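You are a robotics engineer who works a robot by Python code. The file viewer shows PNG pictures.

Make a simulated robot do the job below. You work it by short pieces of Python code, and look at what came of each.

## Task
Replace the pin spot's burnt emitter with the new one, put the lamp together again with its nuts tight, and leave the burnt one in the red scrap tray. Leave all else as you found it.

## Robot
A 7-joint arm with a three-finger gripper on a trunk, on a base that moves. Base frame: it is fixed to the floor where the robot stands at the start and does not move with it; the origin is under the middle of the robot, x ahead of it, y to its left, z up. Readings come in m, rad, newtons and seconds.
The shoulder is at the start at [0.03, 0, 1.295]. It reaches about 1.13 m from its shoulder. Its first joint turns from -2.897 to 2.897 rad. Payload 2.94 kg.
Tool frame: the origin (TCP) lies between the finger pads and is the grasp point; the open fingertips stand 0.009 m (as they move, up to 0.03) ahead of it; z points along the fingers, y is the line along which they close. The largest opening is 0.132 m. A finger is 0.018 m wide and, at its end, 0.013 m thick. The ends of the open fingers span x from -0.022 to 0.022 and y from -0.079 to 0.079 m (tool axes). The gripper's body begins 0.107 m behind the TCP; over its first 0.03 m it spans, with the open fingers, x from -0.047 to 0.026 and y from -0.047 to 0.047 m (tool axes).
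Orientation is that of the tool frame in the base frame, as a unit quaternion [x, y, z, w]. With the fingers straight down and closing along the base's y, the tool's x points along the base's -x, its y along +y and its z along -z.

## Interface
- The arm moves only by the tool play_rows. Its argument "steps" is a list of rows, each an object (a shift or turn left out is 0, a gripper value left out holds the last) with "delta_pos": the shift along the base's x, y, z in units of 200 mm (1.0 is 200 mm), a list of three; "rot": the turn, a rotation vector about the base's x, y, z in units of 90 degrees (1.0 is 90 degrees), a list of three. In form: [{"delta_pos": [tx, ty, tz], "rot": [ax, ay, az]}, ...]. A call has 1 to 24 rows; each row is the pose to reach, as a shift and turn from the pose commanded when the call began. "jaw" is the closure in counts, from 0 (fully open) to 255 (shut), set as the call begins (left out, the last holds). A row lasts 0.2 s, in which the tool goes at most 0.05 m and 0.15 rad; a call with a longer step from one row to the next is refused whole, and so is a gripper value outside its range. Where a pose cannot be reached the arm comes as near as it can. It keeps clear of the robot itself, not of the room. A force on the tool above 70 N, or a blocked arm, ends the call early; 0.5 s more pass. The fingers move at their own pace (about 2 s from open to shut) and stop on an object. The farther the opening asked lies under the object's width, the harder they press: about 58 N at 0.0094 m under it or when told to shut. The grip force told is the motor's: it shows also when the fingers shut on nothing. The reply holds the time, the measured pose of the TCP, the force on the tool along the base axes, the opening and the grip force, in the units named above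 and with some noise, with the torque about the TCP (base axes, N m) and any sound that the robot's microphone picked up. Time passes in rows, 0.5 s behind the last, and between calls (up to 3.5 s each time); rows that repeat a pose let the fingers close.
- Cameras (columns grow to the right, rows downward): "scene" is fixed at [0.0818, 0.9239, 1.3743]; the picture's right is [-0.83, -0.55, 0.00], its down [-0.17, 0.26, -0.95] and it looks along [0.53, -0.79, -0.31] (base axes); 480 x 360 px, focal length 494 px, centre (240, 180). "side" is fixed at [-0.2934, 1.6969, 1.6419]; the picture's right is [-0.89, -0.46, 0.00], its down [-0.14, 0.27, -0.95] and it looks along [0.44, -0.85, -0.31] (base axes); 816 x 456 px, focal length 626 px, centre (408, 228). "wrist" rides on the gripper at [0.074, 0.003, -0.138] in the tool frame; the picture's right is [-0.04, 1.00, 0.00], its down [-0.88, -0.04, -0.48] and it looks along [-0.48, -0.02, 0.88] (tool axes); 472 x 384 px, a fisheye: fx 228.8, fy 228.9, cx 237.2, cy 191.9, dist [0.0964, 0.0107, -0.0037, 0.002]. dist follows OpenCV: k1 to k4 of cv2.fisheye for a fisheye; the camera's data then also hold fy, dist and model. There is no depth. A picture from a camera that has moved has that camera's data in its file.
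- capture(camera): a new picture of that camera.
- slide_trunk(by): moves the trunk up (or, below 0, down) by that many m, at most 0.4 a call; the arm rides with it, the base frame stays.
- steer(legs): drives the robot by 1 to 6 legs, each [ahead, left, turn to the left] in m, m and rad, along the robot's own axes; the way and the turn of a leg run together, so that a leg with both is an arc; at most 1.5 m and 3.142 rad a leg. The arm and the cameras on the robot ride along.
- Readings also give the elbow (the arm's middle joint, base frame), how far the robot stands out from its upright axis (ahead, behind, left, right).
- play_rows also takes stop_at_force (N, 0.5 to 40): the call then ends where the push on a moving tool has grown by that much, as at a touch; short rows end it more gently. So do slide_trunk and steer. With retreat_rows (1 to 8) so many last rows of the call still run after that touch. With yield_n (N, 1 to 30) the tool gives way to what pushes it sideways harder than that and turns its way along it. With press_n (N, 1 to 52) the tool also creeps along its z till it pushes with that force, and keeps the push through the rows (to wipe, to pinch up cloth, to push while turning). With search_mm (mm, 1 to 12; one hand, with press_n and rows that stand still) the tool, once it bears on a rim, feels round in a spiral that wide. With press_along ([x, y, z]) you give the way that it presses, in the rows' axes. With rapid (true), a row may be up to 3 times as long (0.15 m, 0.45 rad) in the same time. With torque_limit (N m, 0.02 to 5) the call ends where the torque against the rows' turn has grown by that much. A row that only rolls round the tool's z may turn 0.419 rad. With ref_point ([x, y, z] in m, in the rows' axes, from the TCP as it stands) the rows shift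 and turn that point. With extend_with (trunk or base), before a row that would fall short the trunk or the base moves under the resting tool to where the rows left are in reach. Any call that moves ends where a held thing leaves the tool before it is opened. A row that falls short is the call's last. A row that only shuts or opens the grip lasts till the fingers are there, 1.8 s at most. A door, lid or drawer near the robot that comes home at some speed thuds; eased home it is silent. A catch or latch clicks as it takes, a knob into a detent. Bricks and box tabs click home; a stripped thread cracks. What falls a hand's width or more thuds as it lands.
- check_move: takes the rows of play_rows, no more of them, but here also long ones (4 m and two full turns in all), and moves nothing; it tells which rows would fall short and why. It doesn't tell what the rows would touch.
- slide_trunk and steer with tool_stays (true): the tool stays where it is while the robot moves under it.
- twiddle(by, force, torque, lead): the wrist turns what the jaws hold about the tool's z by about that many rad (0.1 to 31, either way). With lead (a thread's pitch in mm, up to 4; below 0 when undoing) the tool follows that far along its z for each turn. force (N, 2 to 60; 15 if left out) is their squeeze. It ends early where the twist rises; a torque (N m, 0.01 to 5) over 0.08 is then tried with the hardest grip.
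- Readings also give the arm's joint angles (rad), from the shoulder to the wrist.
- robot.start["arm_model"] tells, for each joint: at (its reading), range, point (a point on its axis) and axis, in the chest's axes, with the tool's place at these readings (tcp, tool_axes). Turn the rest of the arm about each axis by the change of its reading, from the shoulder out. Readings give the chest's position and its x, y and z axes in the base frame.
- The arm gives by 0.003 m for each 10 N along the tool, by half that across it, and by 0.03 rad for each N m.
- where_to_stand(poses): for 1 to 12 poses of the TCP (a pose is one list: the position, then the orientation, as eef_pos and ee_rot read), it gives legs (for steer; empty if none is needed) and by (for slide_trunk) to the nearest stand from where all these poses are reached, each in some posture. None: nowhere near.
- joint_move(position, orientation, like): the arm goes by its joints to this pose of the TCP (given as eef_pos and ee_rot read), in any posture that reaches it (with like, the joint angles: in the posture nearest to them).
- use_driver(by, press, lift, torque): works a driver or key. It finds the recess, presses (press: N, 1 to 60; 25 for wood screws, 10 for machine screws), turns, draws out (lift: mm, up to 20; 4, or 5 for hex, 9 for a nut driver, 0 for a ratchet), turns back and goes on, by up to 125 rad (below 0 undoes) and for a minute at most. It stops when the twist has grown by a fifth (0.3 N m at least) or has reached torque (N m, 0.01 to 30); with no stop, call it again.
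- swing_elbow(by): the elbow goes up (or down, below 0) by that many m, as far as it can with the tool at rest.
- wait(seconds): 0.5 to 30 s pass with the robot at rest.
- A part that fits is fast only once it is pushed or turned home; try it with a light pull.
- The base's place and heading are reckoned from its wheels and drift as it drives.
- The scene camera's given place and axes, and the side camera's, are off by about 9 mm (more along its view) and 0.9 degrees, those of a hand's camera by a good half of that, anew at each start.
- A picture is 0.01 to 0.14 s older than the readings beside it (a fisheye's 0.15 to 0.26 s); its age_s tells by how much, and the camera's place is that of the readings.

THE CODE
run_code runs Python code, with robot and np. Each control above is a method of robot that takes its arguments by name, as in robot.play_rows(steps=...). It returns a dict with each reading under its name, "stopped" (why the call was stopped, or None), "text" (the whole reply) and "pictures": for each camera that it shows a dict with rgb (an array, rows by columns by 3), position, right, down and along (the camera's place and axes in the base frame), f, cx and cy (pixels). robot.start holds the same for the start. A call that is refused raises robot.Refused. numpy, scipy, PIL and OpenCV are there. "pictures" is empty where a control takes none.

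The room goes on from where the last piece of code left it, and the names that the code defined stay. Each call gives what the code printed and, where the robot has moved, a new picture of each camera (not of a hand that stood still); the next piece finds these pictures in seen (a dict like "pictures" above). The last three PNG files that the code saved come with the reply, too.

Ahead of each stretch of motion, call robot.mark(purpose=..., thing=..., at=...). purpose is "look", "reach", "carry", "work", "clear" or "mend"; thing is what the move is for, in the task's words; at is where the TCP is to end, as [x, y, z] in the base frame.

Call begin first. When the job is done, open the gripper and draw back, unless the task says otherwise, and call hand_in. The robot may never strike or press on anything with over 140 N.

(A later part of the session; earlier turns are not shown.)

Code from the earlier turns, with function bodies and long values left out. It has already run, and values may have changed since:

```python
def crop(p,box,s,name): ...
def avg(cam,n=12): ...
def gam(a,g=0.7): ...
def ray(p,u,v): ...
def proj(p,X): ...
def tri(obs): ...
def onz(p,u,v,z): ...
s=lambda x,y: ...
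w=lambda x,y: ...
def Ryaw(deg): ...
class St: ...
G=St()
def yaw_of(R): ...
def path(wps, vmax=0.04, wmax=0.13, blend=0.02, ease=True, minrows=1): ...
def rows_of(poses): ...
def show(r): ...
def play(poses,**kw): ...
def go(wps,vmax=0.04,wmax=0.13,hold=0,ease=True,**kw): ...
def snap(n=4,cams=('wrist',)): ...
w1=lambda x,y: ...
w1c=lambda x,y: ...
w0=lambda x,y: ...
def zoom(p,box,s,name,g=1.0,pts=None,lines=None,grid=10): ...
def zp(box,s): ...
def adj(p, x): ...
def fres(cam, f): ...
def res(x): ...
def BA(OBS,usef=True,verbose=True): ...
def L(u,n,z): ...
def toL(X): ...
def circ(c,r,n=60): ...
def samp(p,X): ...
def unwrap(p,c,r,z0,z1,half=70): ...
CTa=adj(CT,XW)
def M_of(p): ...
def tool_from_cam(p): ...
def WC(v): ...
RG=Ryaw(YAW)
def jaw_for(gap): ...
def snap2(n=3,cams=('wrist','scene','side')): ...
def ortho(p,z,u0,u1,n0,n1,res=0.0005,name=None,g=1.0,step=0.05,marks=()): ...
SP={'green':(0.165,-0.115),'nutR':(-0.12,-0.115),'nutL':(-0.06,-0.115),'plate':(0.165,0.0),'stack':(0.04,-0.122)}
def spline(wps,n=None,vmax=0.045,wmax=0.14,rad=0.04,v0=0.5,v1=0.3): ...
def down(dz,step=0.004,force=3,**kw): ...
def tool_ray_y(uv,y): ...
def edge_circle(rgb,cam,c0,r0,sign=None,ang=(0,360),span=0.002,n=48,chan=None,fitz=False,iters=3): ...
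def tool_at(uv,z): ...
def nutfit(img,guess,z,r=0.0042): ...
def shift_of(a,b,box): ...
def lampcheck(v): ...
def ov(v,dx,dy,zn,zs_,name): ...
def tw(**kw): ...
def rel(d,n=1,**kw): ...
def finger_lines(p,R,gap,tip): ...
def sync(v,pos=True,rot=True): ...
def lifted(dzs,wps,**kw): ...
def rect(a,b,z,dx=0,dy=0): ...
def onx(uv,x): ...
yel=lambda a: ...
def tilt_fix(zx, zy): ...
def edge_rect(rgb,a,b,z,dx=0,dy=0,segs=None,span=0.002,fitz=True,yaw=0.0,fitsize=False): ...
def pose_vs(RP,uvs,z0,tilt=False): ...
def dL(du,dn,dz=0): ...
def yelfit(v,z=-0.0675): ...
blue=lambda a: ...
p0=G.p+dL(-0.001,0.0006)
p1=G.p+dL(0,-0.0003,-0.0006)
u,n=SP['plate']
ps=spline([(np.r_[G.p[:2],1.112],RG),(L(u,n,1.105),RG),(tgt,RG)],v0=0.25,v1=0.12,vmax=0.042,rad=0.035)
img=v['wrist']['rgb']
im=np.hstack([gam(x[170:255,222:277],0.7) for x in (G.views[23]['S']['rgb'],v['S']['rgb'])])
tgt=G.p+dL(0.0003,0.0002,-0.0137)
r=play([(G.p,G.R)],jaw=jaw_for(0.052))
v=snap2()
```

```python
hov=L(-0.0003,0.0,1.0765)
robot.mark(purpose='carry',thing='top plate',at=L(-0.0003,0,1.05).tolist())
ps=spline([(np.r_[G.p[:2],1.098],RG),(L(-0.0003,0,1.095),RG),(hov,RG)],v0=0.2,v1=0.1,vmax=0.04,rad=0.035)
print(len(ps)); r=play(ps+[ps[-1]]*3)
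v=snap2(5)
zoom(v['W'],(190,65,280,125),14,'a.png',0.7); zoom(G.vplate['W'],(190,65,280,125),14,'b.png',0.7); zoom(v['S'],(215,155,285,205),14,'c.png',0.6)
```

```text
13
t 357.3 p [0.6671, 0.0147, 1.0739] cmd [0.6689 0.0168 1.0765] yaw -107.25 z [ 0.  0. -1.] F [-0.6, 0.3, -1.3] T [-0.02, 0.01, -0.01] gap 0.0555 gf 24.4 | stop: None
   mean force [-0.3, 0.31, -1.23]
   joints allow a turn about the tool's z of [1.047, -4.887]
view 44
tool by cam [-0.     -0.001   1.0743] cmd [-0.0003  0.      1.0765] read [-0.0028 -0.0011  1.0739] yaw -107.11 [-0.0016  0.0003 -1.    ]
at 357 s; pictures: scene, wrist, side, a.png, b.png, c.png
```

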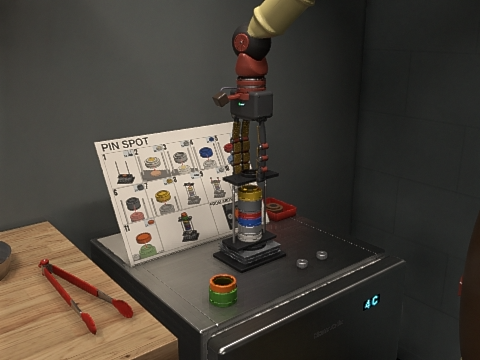

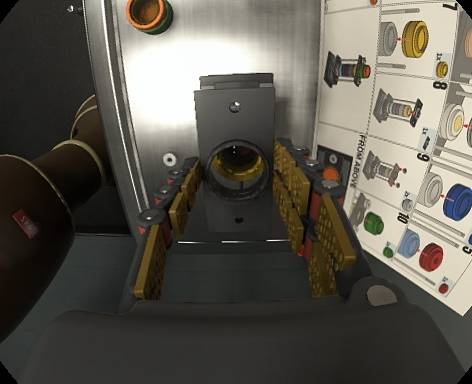

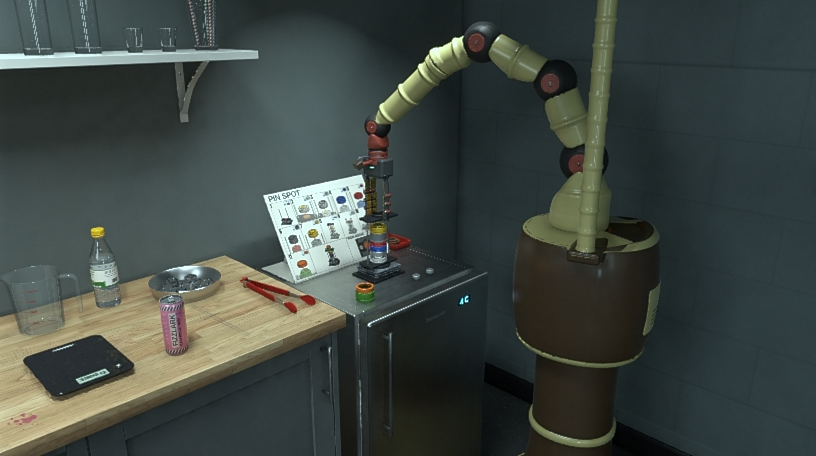

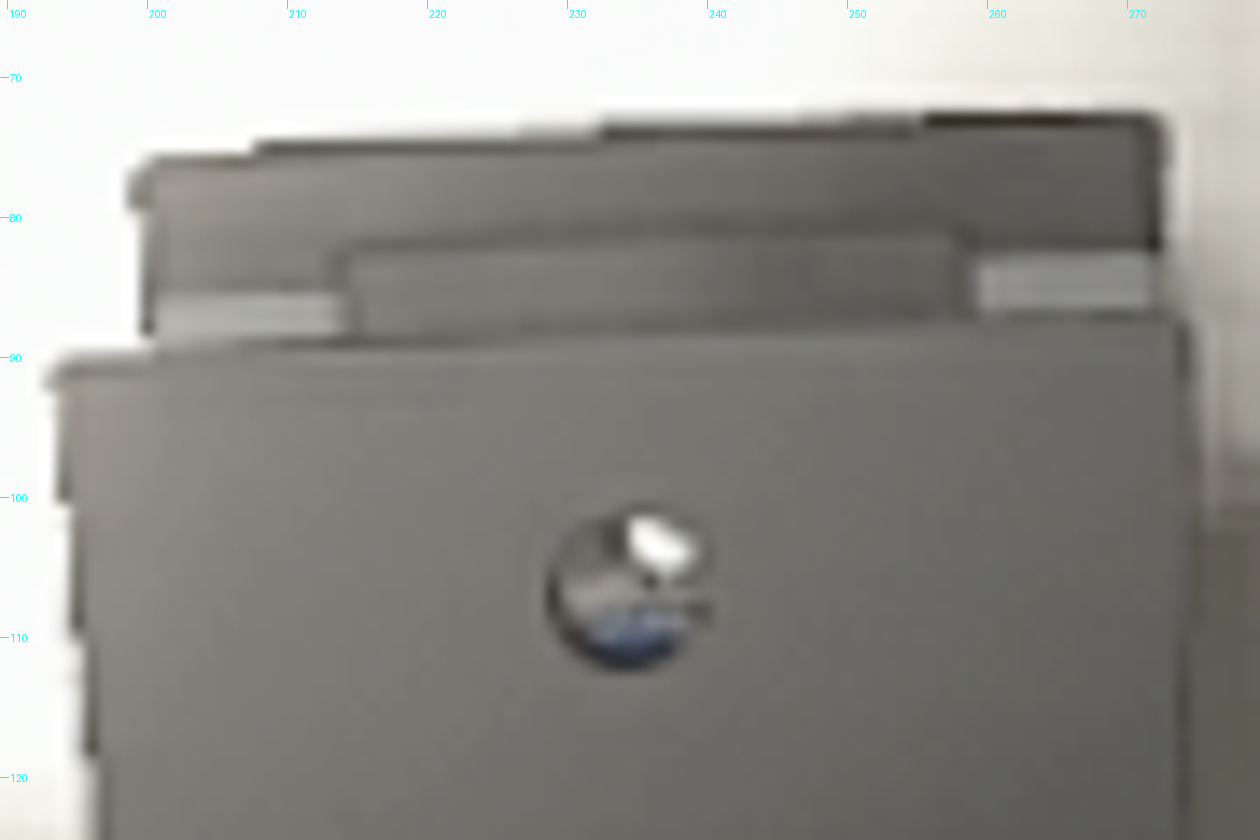

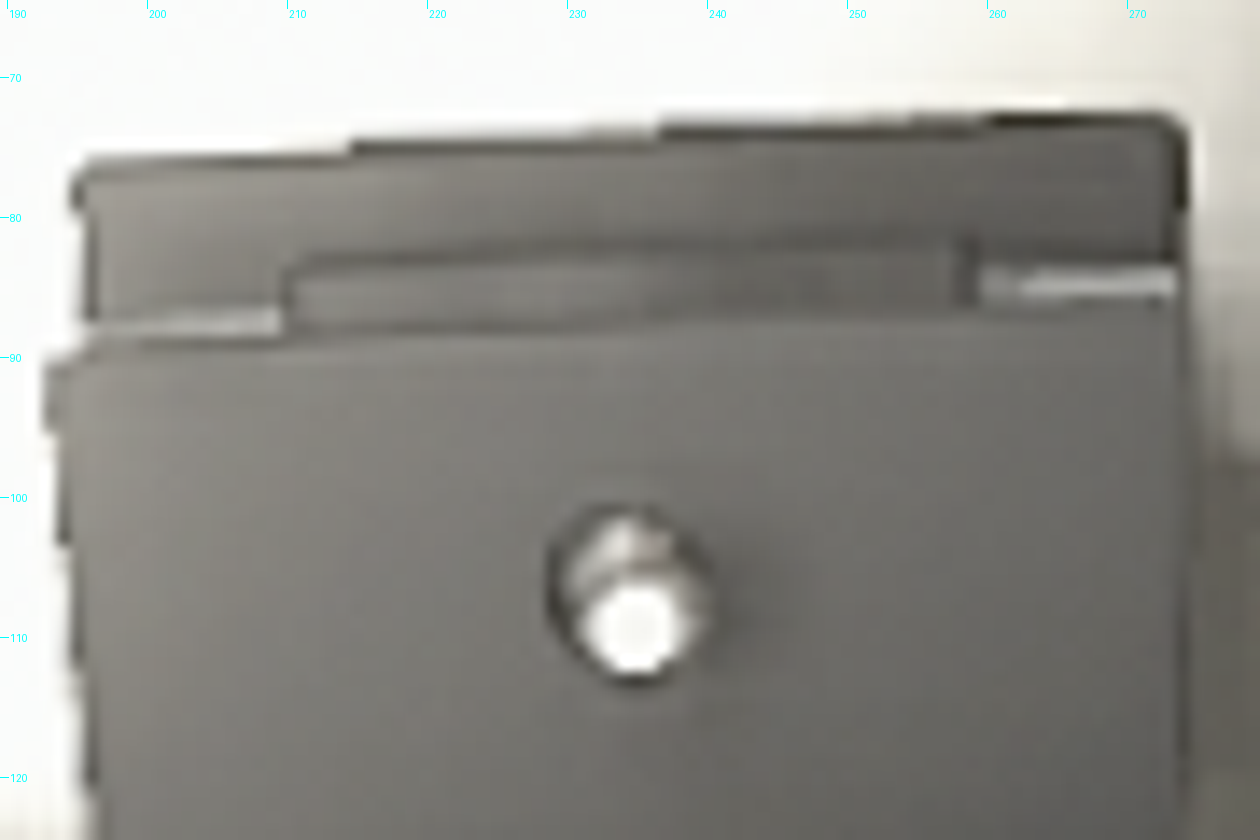

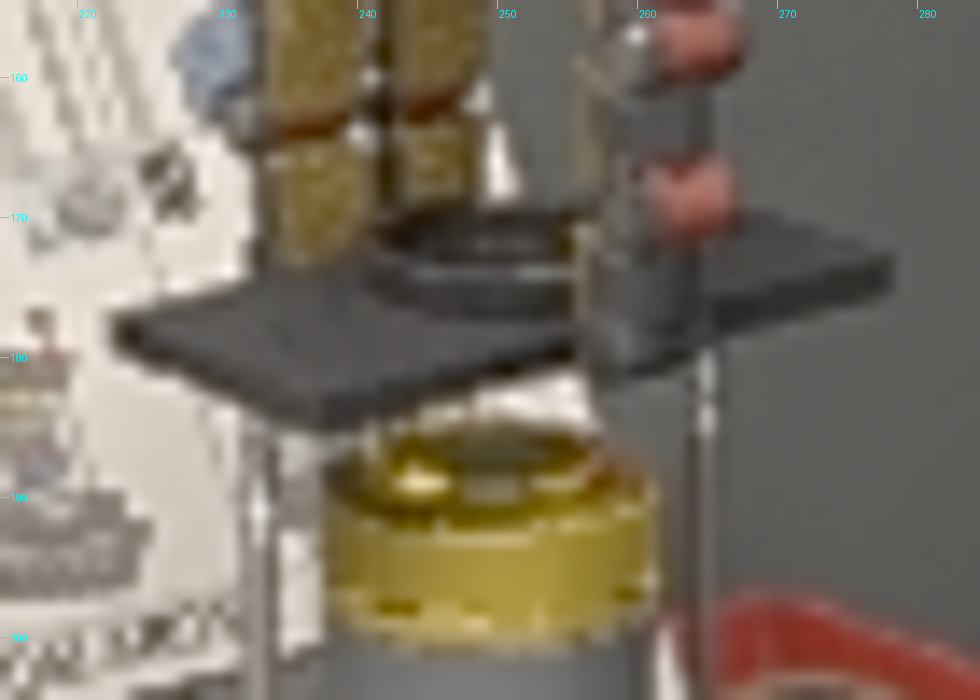

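```python
zz=zp((190,65),14)
RQ=np.array([tool_at(zz(287,265),0.1525),tool_at(zz(968,238),0.1525),tool_at(zz(72,165),0.195),tool_at(zz(1188,112),0.195),tool_at(zz(636,628),0.0105)]); print(RQ)
x_,f_=pose_vs(RQ,[zz(338,250),zz(968,228),zz(130,165),zz(1168,110),zz(668,535)],0.025); print(x_,f_)
for z in (0.034,0.036): print('rod tip',tool_at(zz(668,535),z))
print('hole',tool_at(zz(628,588),0.0255),'ref hole',tool_at(zz(628,585),0.0255))
# far hole and yellow spigot for the turn about z
zoom(v['W'],(195,130,280,235),10,'a.png',0.6); zoom(G.vplate['W'],(195,130,280,235),10,'b.png',0.6)
```

```text
[[ 0.0597 -0.0296  0.1525]
 [ 0.0597  0.0292  0.1525]
 [ 0.0699 -0.0547  0.195 ]
 [ 0.0708  0.0551  0.195 ]
 [ 0.0462  0.0002  0.0105]]
[ 0.0012  0.002   0.0254 -0.002  -0.0049 -0.0039] [-0.09  0.07 -0.32 -0.24  0.12 -0.23  0.06 -0.01  0.14  0.21  0.06 -0.2  -0.49]
rod tip [0.0478 0.0019 0.034 ]
rod tip [0.0476 0.0019 0.036 ]
hole [ 0.0461 -0.0002  0.0255] ref hole [ 0.0463 -0.0002  0.0255]
at 357 s; pictures: a.png, b.png
```

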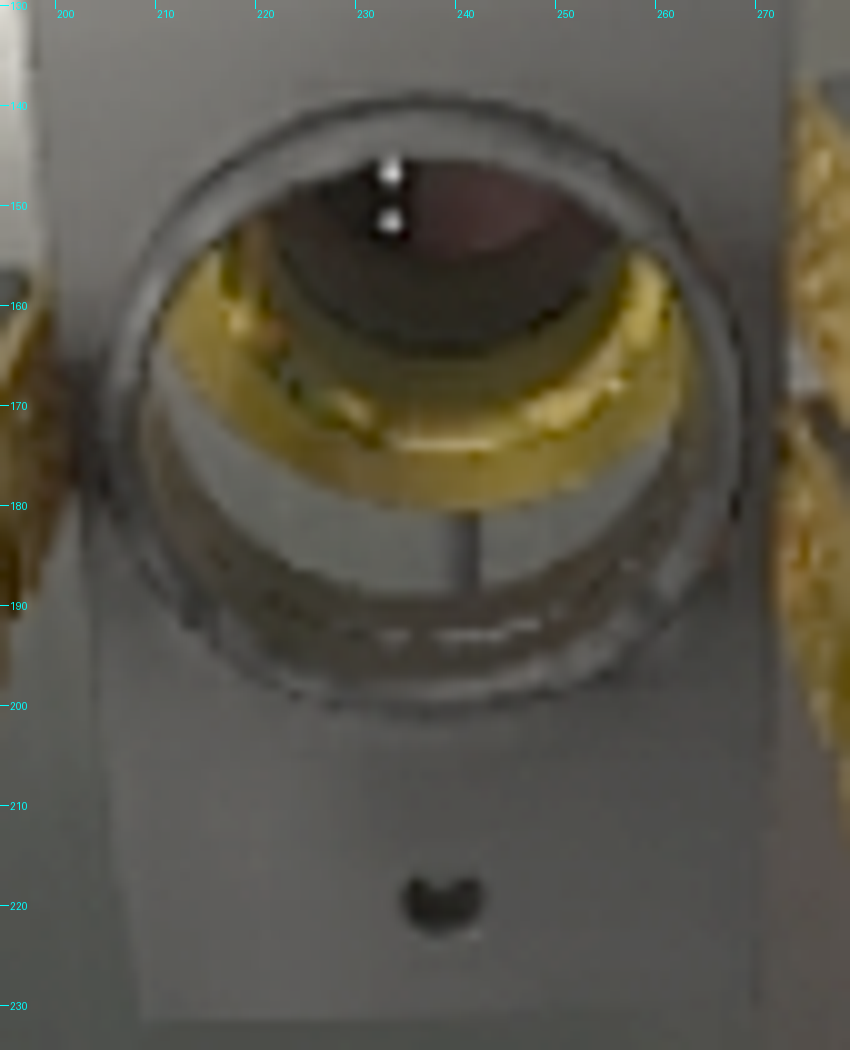

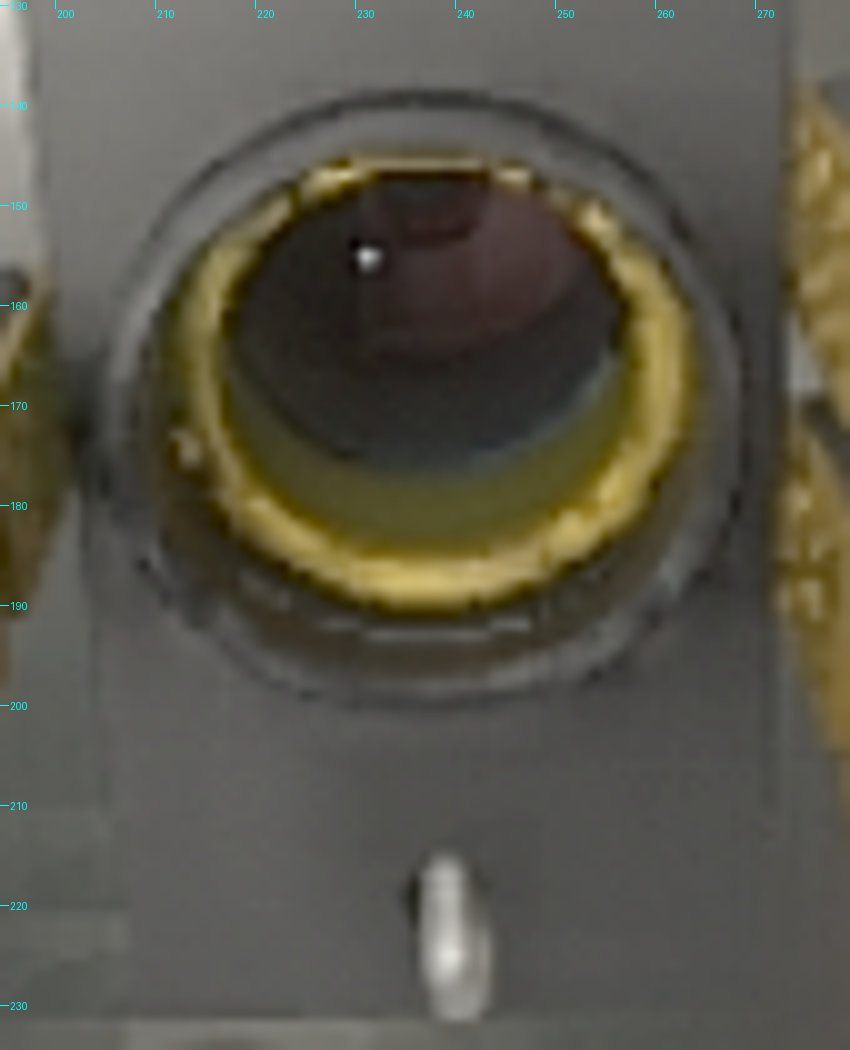

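```python
p0=G.p+dL(0.0008,0.0012,-0.001)
r=play([(p0,RG)]*3)
v=snap2(5)
zoom(v['W'],(190,65,280,125),14,'a.png',0.7,pts=[proj(CTa,[0.0462,-0.0002,0.035])[0]])
```

```text
t 357.9 p [0.6683, 0.0147, 1.0743] cmd [0.6703 0.0172 1.0755] yaw -107.25 z [-0.0004 -0.0028 -1.    ] F [0.2, -0.2, -1.1] T [0.0, 0.03, -0.02] gap 0.0555 gf 24.0 | stop: None
   mean force [0.0, 0.24, -1.54]
   joints allow a turn about the tool's z of [1.047, -4.887]
view 45
tool by cam [-0.0003 -0.0009  1.0736] cmd [0.0005 0.0012 1.0755] read [-0.0025  0.      1.0743] yaw -107.19 [-0.0017  0.0006 -1.    ]
at 358 s; pictures: scene, wrist, side, a.png
```

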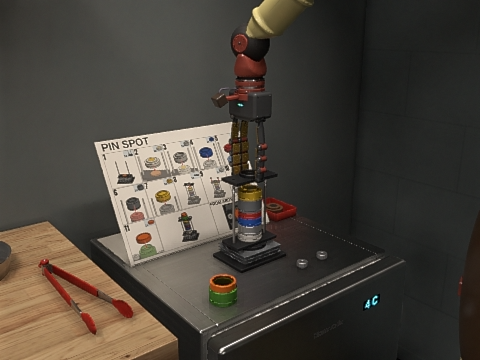

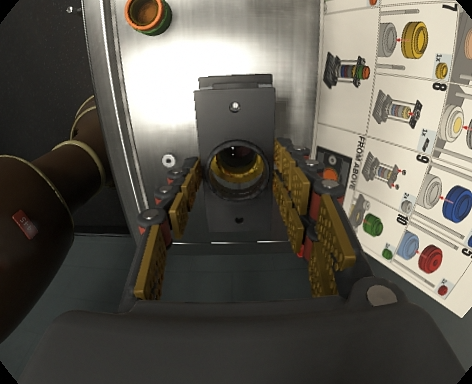

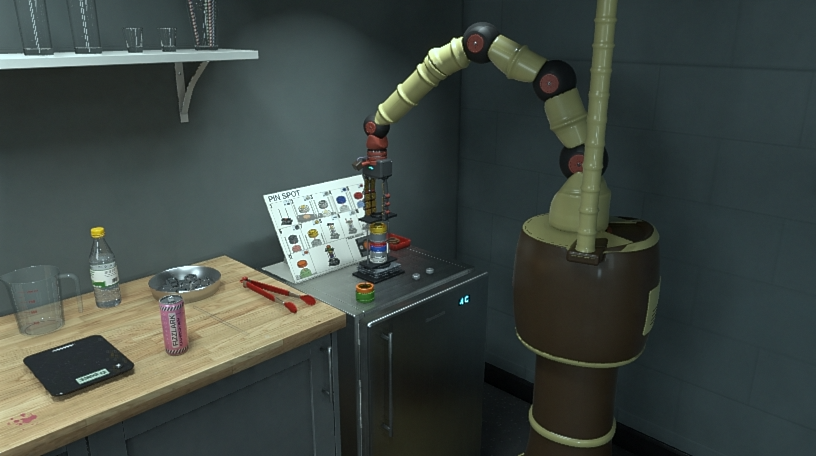

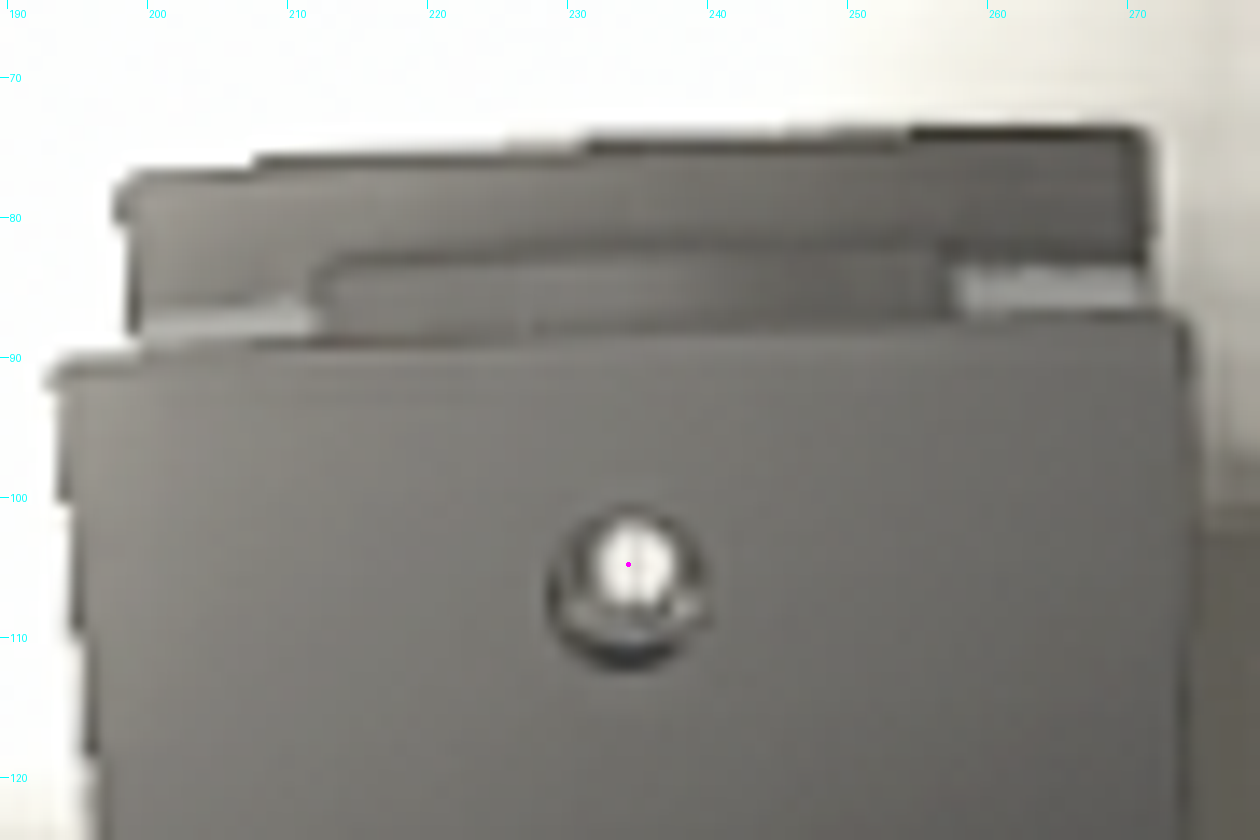

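```python
p0=G.p+dL(0,0.0001)
r=play([(p0+[0,0,-dz],RG) for dz in (0.002,0.004,0.007,0.011,0.015,0.019,0.022,0.025,0.028,0.030)],stop_at_force=7)
if r['stopped']: G.p[:2]=p0[:2]; G.R=RG
v=snap2()
zoom(v['W'],(175,70,305,250),6,'a.png',0.6)
im=np.hstack([gam(x[165:205,217:282],0.6) for x in (G.vplate['S']['rgb'],v['S']['rgb'])]); zoom(im,(0,0,130,40),10,'b.png',grid=5)
```

```text
t 360.7 p [0.6693, 0.0175, 1.0487] cmd [0.6693 0.0175 1.0487] yaw -107.09 z [ 0.0012 -0.0016 -1.    ] F [-1.0, -0.6, -0.1] T [-0.03, 0.05, 0.06] gap 0.0555 gf 24.7 | stop: stopped in row 10: the force on the tool changed by as much as was asked; the commanded pose now lies on the row's line, as far along as the tool got
   joints allow a turn about the tool's z of [1.047, -4.887]
   stopped in row 10 the force on the tool changed by as much as was asked; the commanded pose now lies on the row's line, as far along as the tool got
view 46
tool by cam [0.0009 0.0013 1.0491] cmd [0.0005 0.0013 1.0487] read [0.0005 0.0001 1.0487] yaw -107.02 [-0.0001 -0.0015 -1.    ]
at 361 s; pictures: scene, wrist, side, a.png, b.png
```

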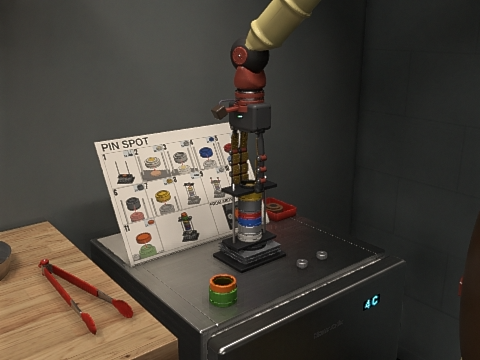

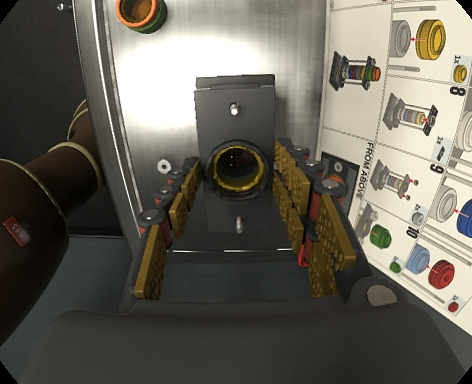

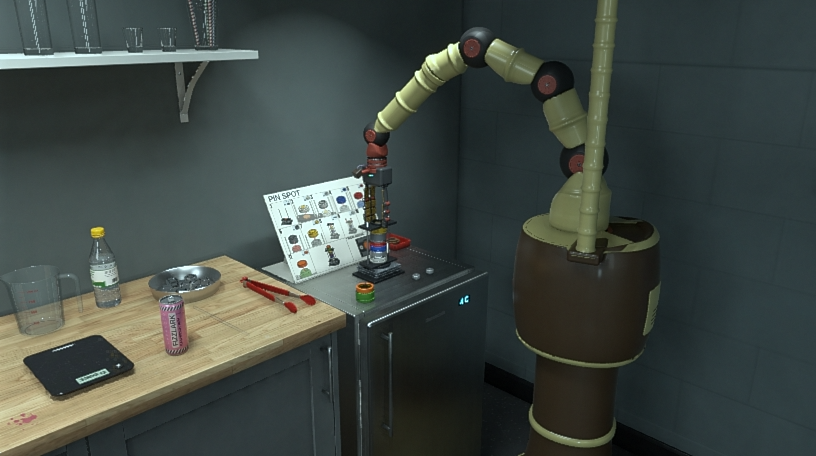

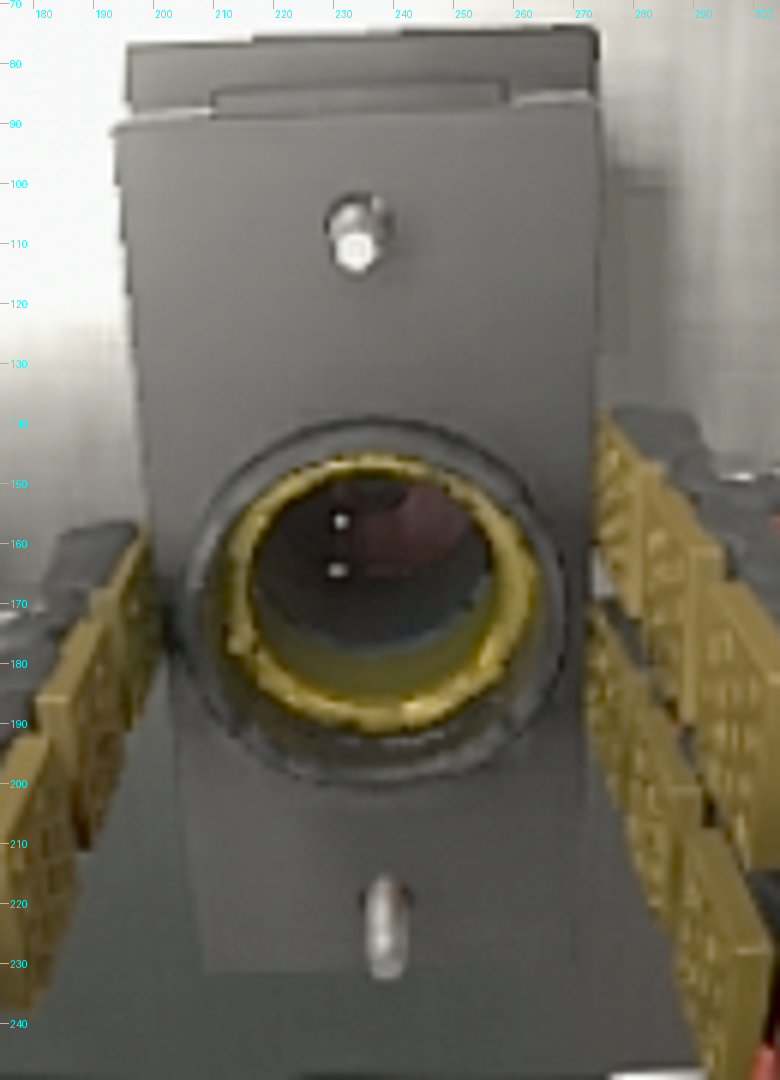

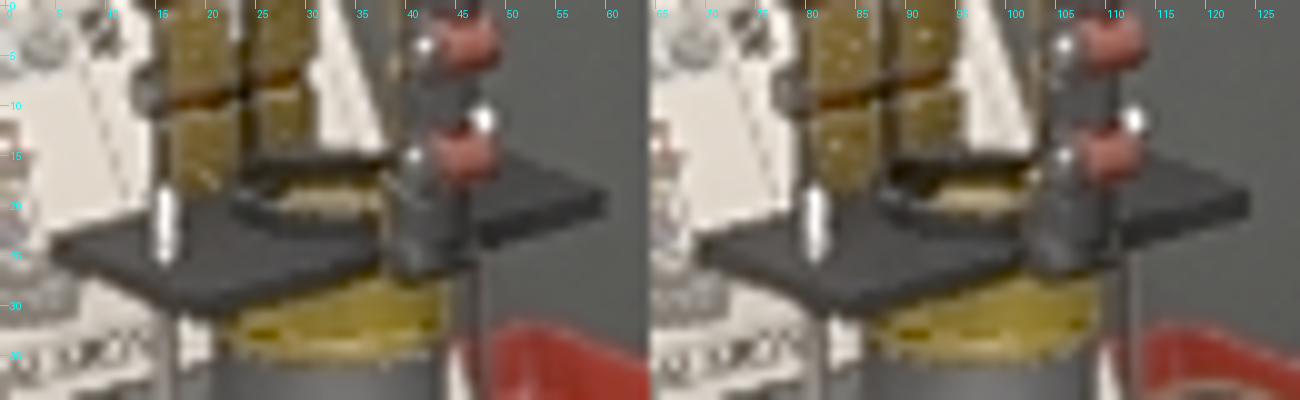

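```python
zz=zp((175,70),6)
a_,b_=tool_at(zz(356,250),0.0095),tool_at(zz(387,963),0.0095); print(a_,b_,a_-b_)
robot.mark(purpose='clear',thing='top plate',at=L(0,0,1.10).tolist())
r=play([(G.p,G.R)],jaw=jaw_for(0.070))
u,n=SP['nutR']; tgt=L(u,n+0.0008,0.900)
r=play(spline([(G.p+[0,0,0.03],RG)],v0=0.3,v1=0.9,vmax=0.025))
robot.mark(purpose='reach',thing='right nut',at=tgt.tolist())
ps=spline([(L(-0.03,-0.04,1.105),RG),(L(u,n,1.07),RG),(tgt,RG)],v0=0.5,v1=0.12,rad=0.04)
r=play(ps+[ps[-1]]*2,jaw=jaw_for(0.038))
v=snap2()
img=v['wrist']['rgb']
def nutfit2(img,guess,z):
    return edge_circle(img,CTa,[guess[0],guess[1],z],0.0042,sign=1,span=0.002),edge_circle(img,CTa,[guess[0],guess[1],z],0.0118,sign=None,ang=(100,260),span=0.002)
print(nutfit2(img,(0,0),0.038))
zoom(v['W'],(190,110,290,210),10,'a.png',0.8,lines=[proj(CTa,circ([0,0,0.038],0.0118))]); zoom(v['S'],(215,160,345,275),8,'b.png',0.6)
```

```text
[ 0.0452 -0.0005  0.0095] [-0.0488 -0.0003  0.0095] [ 0.094  -0.0002  0.    ]
t 361.5 p [0.6701, 0.0178, 1.0478] cmd [0.6704 0.0172 1.0487] yaw -107.57 z [ 0.  0. -1.] F [-0.3, 0.6, -1.1] T [-0.03, 0.01, 0.02] gap 0.0692 gf 0.1 | stop: None
   mean force [-0.49, -0.42, 0.39]
   joints allow a turn about the tool's z of [1.047, -4.887]
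t 362.8 p [0.6691, 0.0153, 1.079] cmd [0.6704 0.0172 1.0787] yaw -107.57 z [ 0.  0. -1.] F [-0.6, -0.1, 0.5] T [0.01, 0.01, -0.01] gap 0.0692 gf 0.2 | stop: None
   joints allow a turn about the tool's z of [1.047, -4.887]
t 365.2 p [0.5205, -0.0704, 0.9001] cmd [ 0.5226 -0.0679  0.9   ] yaw -107.66 z [ 0.0056 -0.0009 -1.    ] F [0.0, 0.4, -0.3] T [0.04, 0.0, -0.03] gap 0.0373 gf 0.1 | stop: None
   mean force [0.06, -0.26, 0.22]
   joints allow a turn about the tool's z of [1.222, -4.712]
view 47
tool by cam [-0.1257 -0.1139  0.8992] cmd [-0.125  -0.1142  0.9   ] read [-0.128  -0.1154  0.9001] yaw -107.40 [ 0.0047 -0.0019 -1.    ]
((array([-0.    ,  0.0003,  0.038 ]), np.float64(0.004170240202972154), np.float64(0.00017711682957147548), 48), (array([-0.0003,  0.0003,  0.038 ]), np.float64(0.011427145889438698), np.float64(0.00011206753187994503), 48))
at 365 s; pictures: scene, wrist, side, a.png, b.png
```

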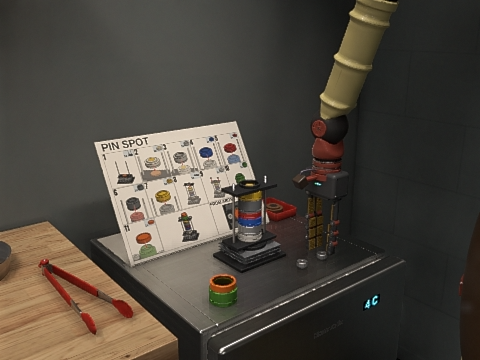

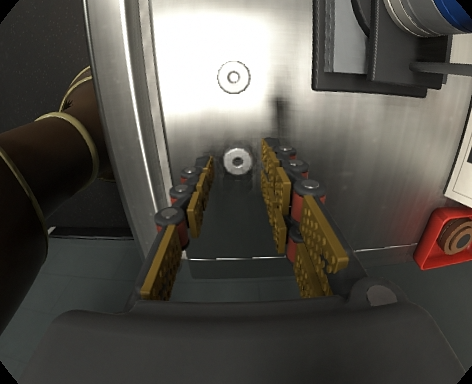

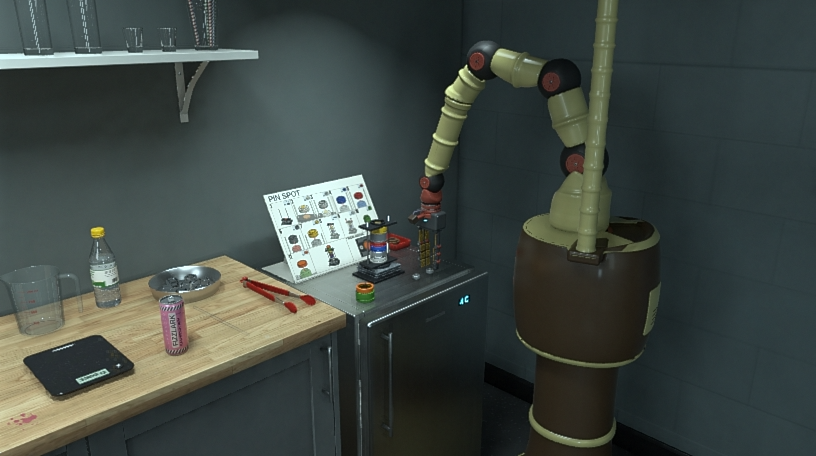

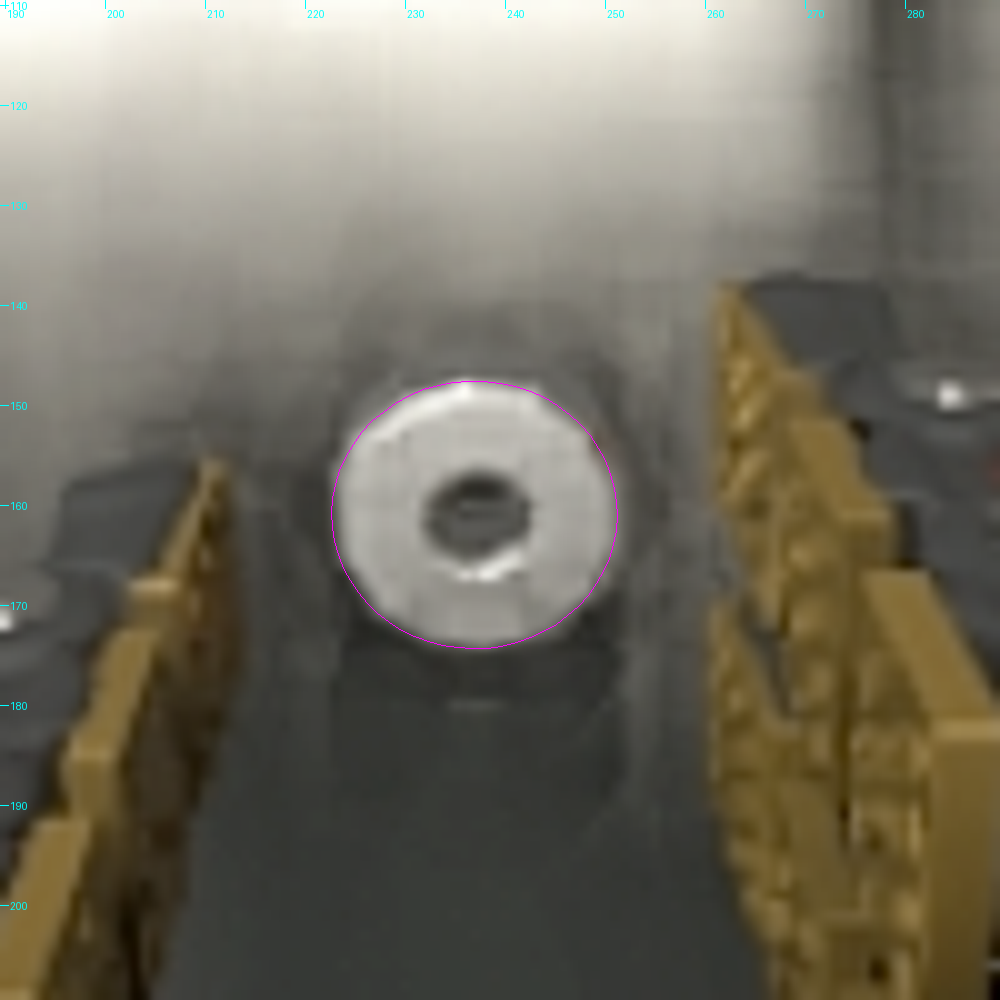

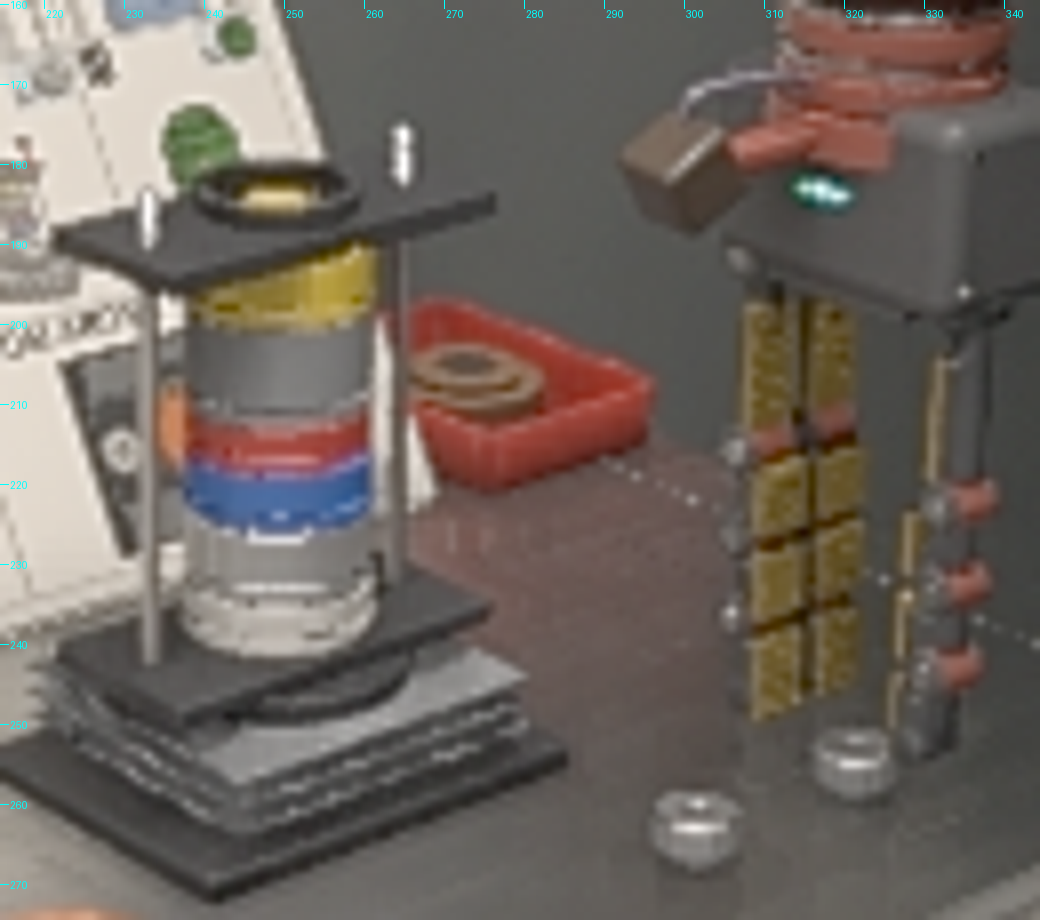

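```python
tilt_fix(0.003,-0.001)
tgt=G.p+dL(-0.0006,0,-0.0116)
robot.mark(purpose='reach',thing='right nut',at=tgt.tolist())
r=play([(np.r_[tgt[:2],tgt[2]+dz],RG) for dz in (0.005,0.001,0)])
r=play([(G.p,G.R)],jaw=jaw_for(0.018))
v=snap2(); print(nutfit2(v['wrist']['rgb'],(0,0),0.026))
zoom(v['W'],(190,110,290,210),10,'a.png',0.8,lines=[proj(CTa,circ([0,0,0.026],0.0118))])
```

```text
t 367.0 p [0.5207, -0.0703, 0.8887] cmd [ 0.5224 -0.0685  0.8884] yaw -107.66 z [ 0.0028 -0.0004 -1.    ] F [-0.6, -0.1, 0.3] T [0.0, -0.01, -0.01] gap 0.0373 gf 0.1 | stop: None
   joints allow a turn about the tool's z of [1.222, -4.712]
t 368.1 p [0.5209, -0.0706, 0.8892] cmd [ 0.5224 -0.0685  0.8884] yaw -107.66 z [ 0.0024 -0.0032 -1.    ] F [-0.4, 0.8, -0.5] T [0.01, -0.03, -0.04] gap 0.0236 gf 29.4 | stop: None
   mean force [-0.13, 0.14, 0.3]
   joints allow a turn about the tool's z of [1.222, -4.712]
view 48
tool by cam [-0.1251 -0.1156  0.8876] cmd [-0.1256 -0.1142  0.8884] read [-0.1281 -0.115   0.8892] yaw -107.56 [ 0.0038 -0.0018 -1.    ]
((array([-0.0007, -0.0001,  0.026 ]), np.float64(0.004061823221163852), np.float64(8.619352935548353e-05), 48), (array([-0.0005,  0.0004,  0.026 ]), np.float64(0.012284748413826261), np.float64(0.0002835018635193361), 48))
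at 368 s; pictures: scene, wrist, side, a.png
```

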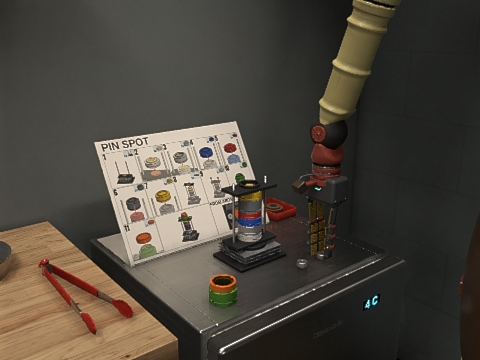

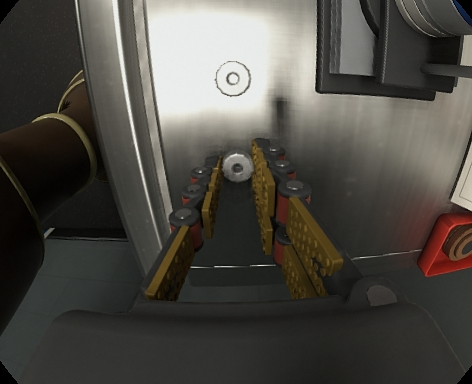

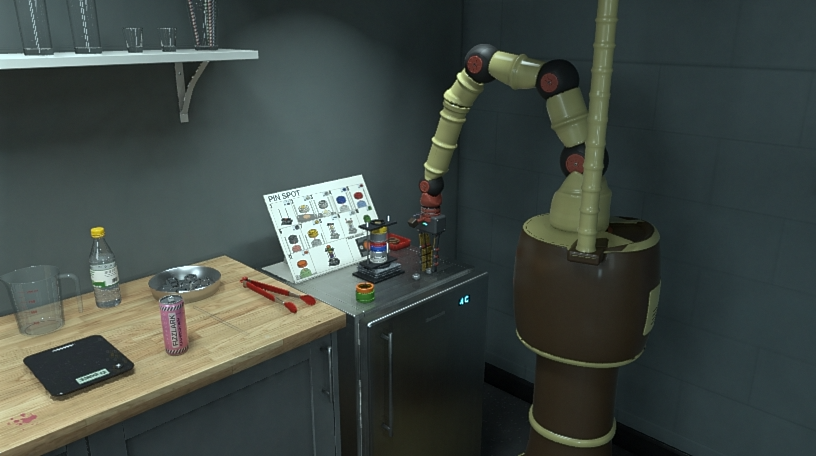

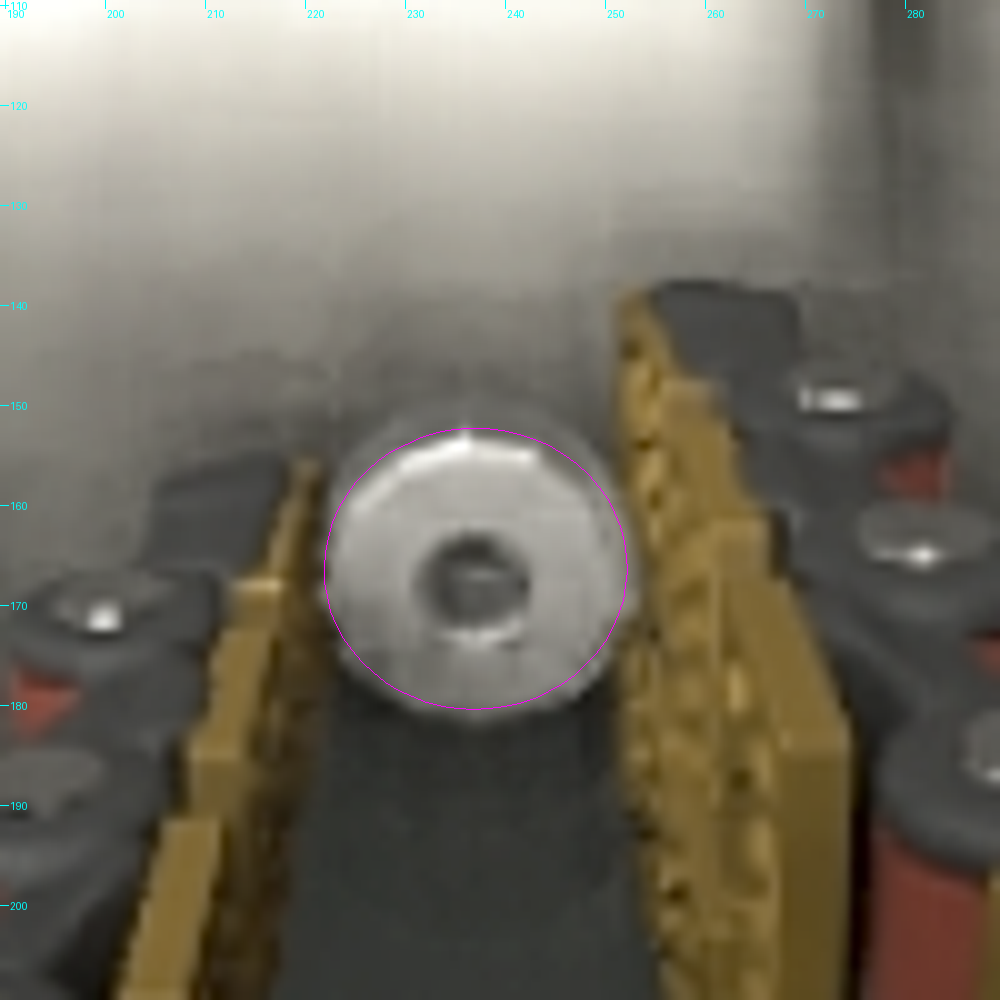

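```python
hov=L(-0.0474,0.0008,1.0865)
robot.mark(purpose='carry',thing='right nut',at=L(-0.0474,0.0008,1.07).tolist())
ps=spline([(np.r_[G.p[:2],1.10],RG),(np.r_[hov[:2],1.115],RG),(hov,RG)],v0=0.25,v1=0.1,vmax=0.042,rad=0.045)
print(len(ps)); r=play(ps+[ps[-1]]*3)
v=snap2(5)
zoom(v['W'],(190,25,290,205),6,'a.png',0.7,pts=[proj(CTa,[0.0937,-0.0002,0.047])[0]]); zoom(v['S'],(235,150,295,200),16,'c.png',0.6)
```

```text
12
t 370.2 p [0.5392, -0.0629, 1.0942] cmd [ 0.5392 -0.0629  1.0942] yaw -107.57 z [ 0.0112 -0.0017 -0.9999] F [-0.4, 0.3, -0.7] T [0.04, -0.03, -0.01] gap 0.0177 gf 0.1 | stop: stopped in row 9: the held thing left the tool; the commanded pose is now the measured one
   joints allow a turn about the tool's z of [1.222, -4.712]
   heard thud
   stopped in row 9 the held thing left the tool; the commanded pose is now the measured one
view 49
tool by cam [-0.1117 -0.0971  1.0935] cmd [-0.1152 -0.0999  1.0942] read [-0.1152 -0.0999  1.0942] yaw -107.46 [ 0.0066 -0.0051 -1.    ]
at 371 s; pictures: scene, wrist, side, a.png, c.png
```

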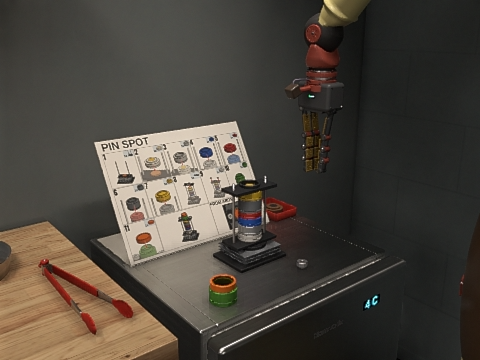

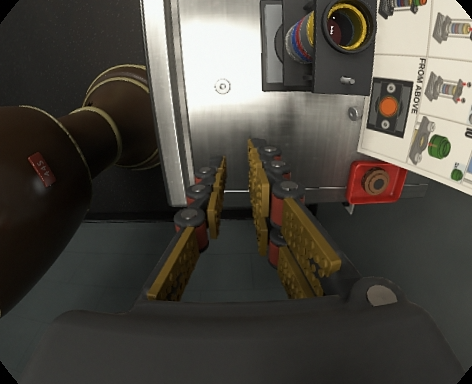

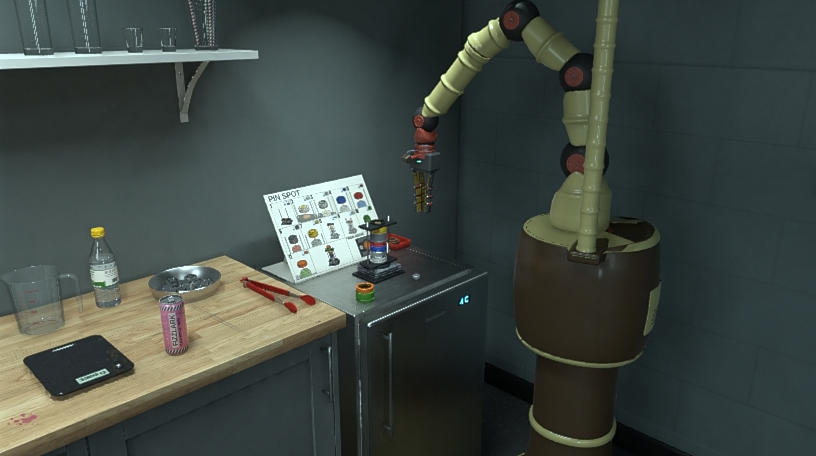

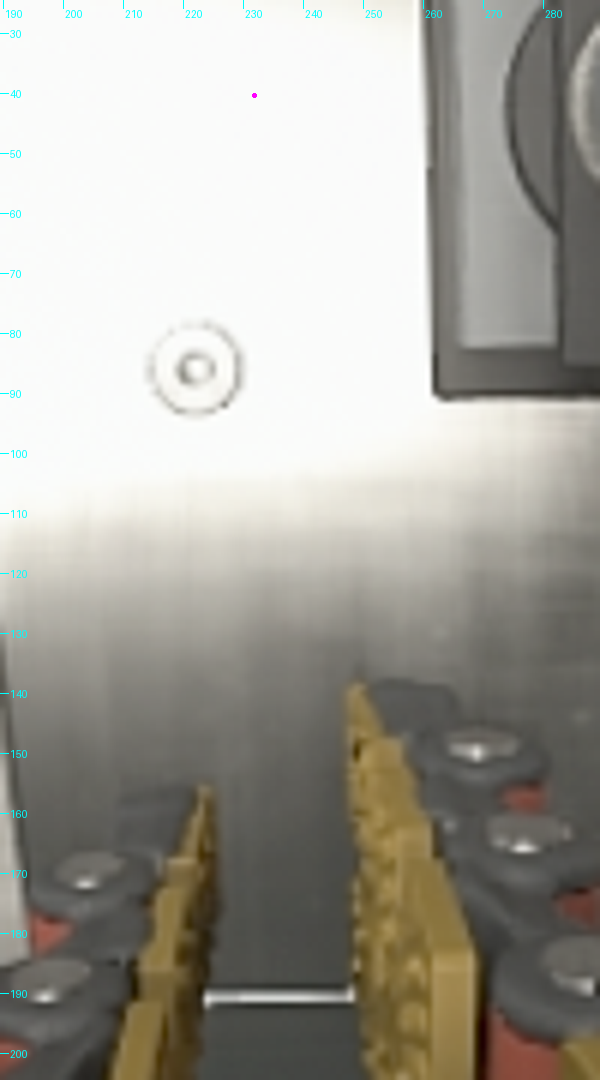

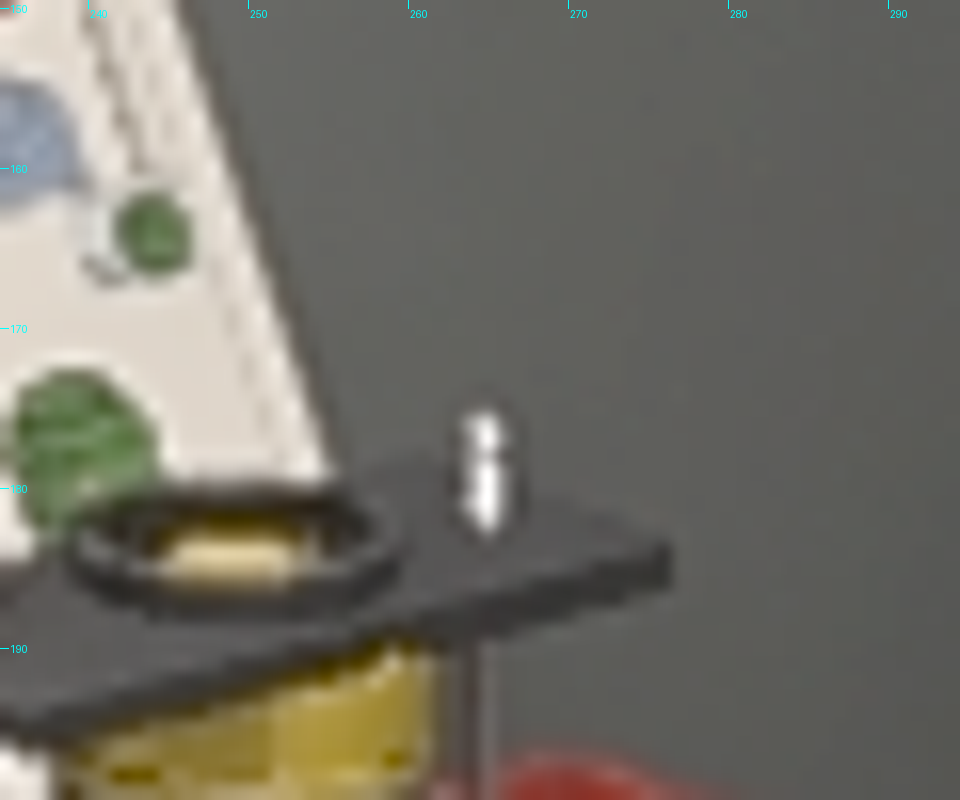

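```python
v2=snap2(5)
zoom(v['W'],(320,75,400,150),12,'a.png',0.8); zoom(v2['W'],(320,75,400,150),12,'b.png',0.8)
im=np.hstack([gam(x[190:250,240:310],0.6) for x in (G.views[48]['S']['rgb'],v2['S']['rgb'])]); zoom(im,(0,0,140,60),10,'c.png',grid=5)
print(toL(onz(v2['W'],354,112.5,0.858)))
```

```text
view 50
tool by cam [-0.1117 -0.0971  1.0935] cmd [-0.1152 -0.0999  1.0942] read [-0.1152 -0.0999  1.0942] yaw -107.46 [ 0.0066 -0.0051 -1.    ]
[-0.1022  0.107   0.858 ]
at 371 s; pictures: a.png, b.png, c.png
```

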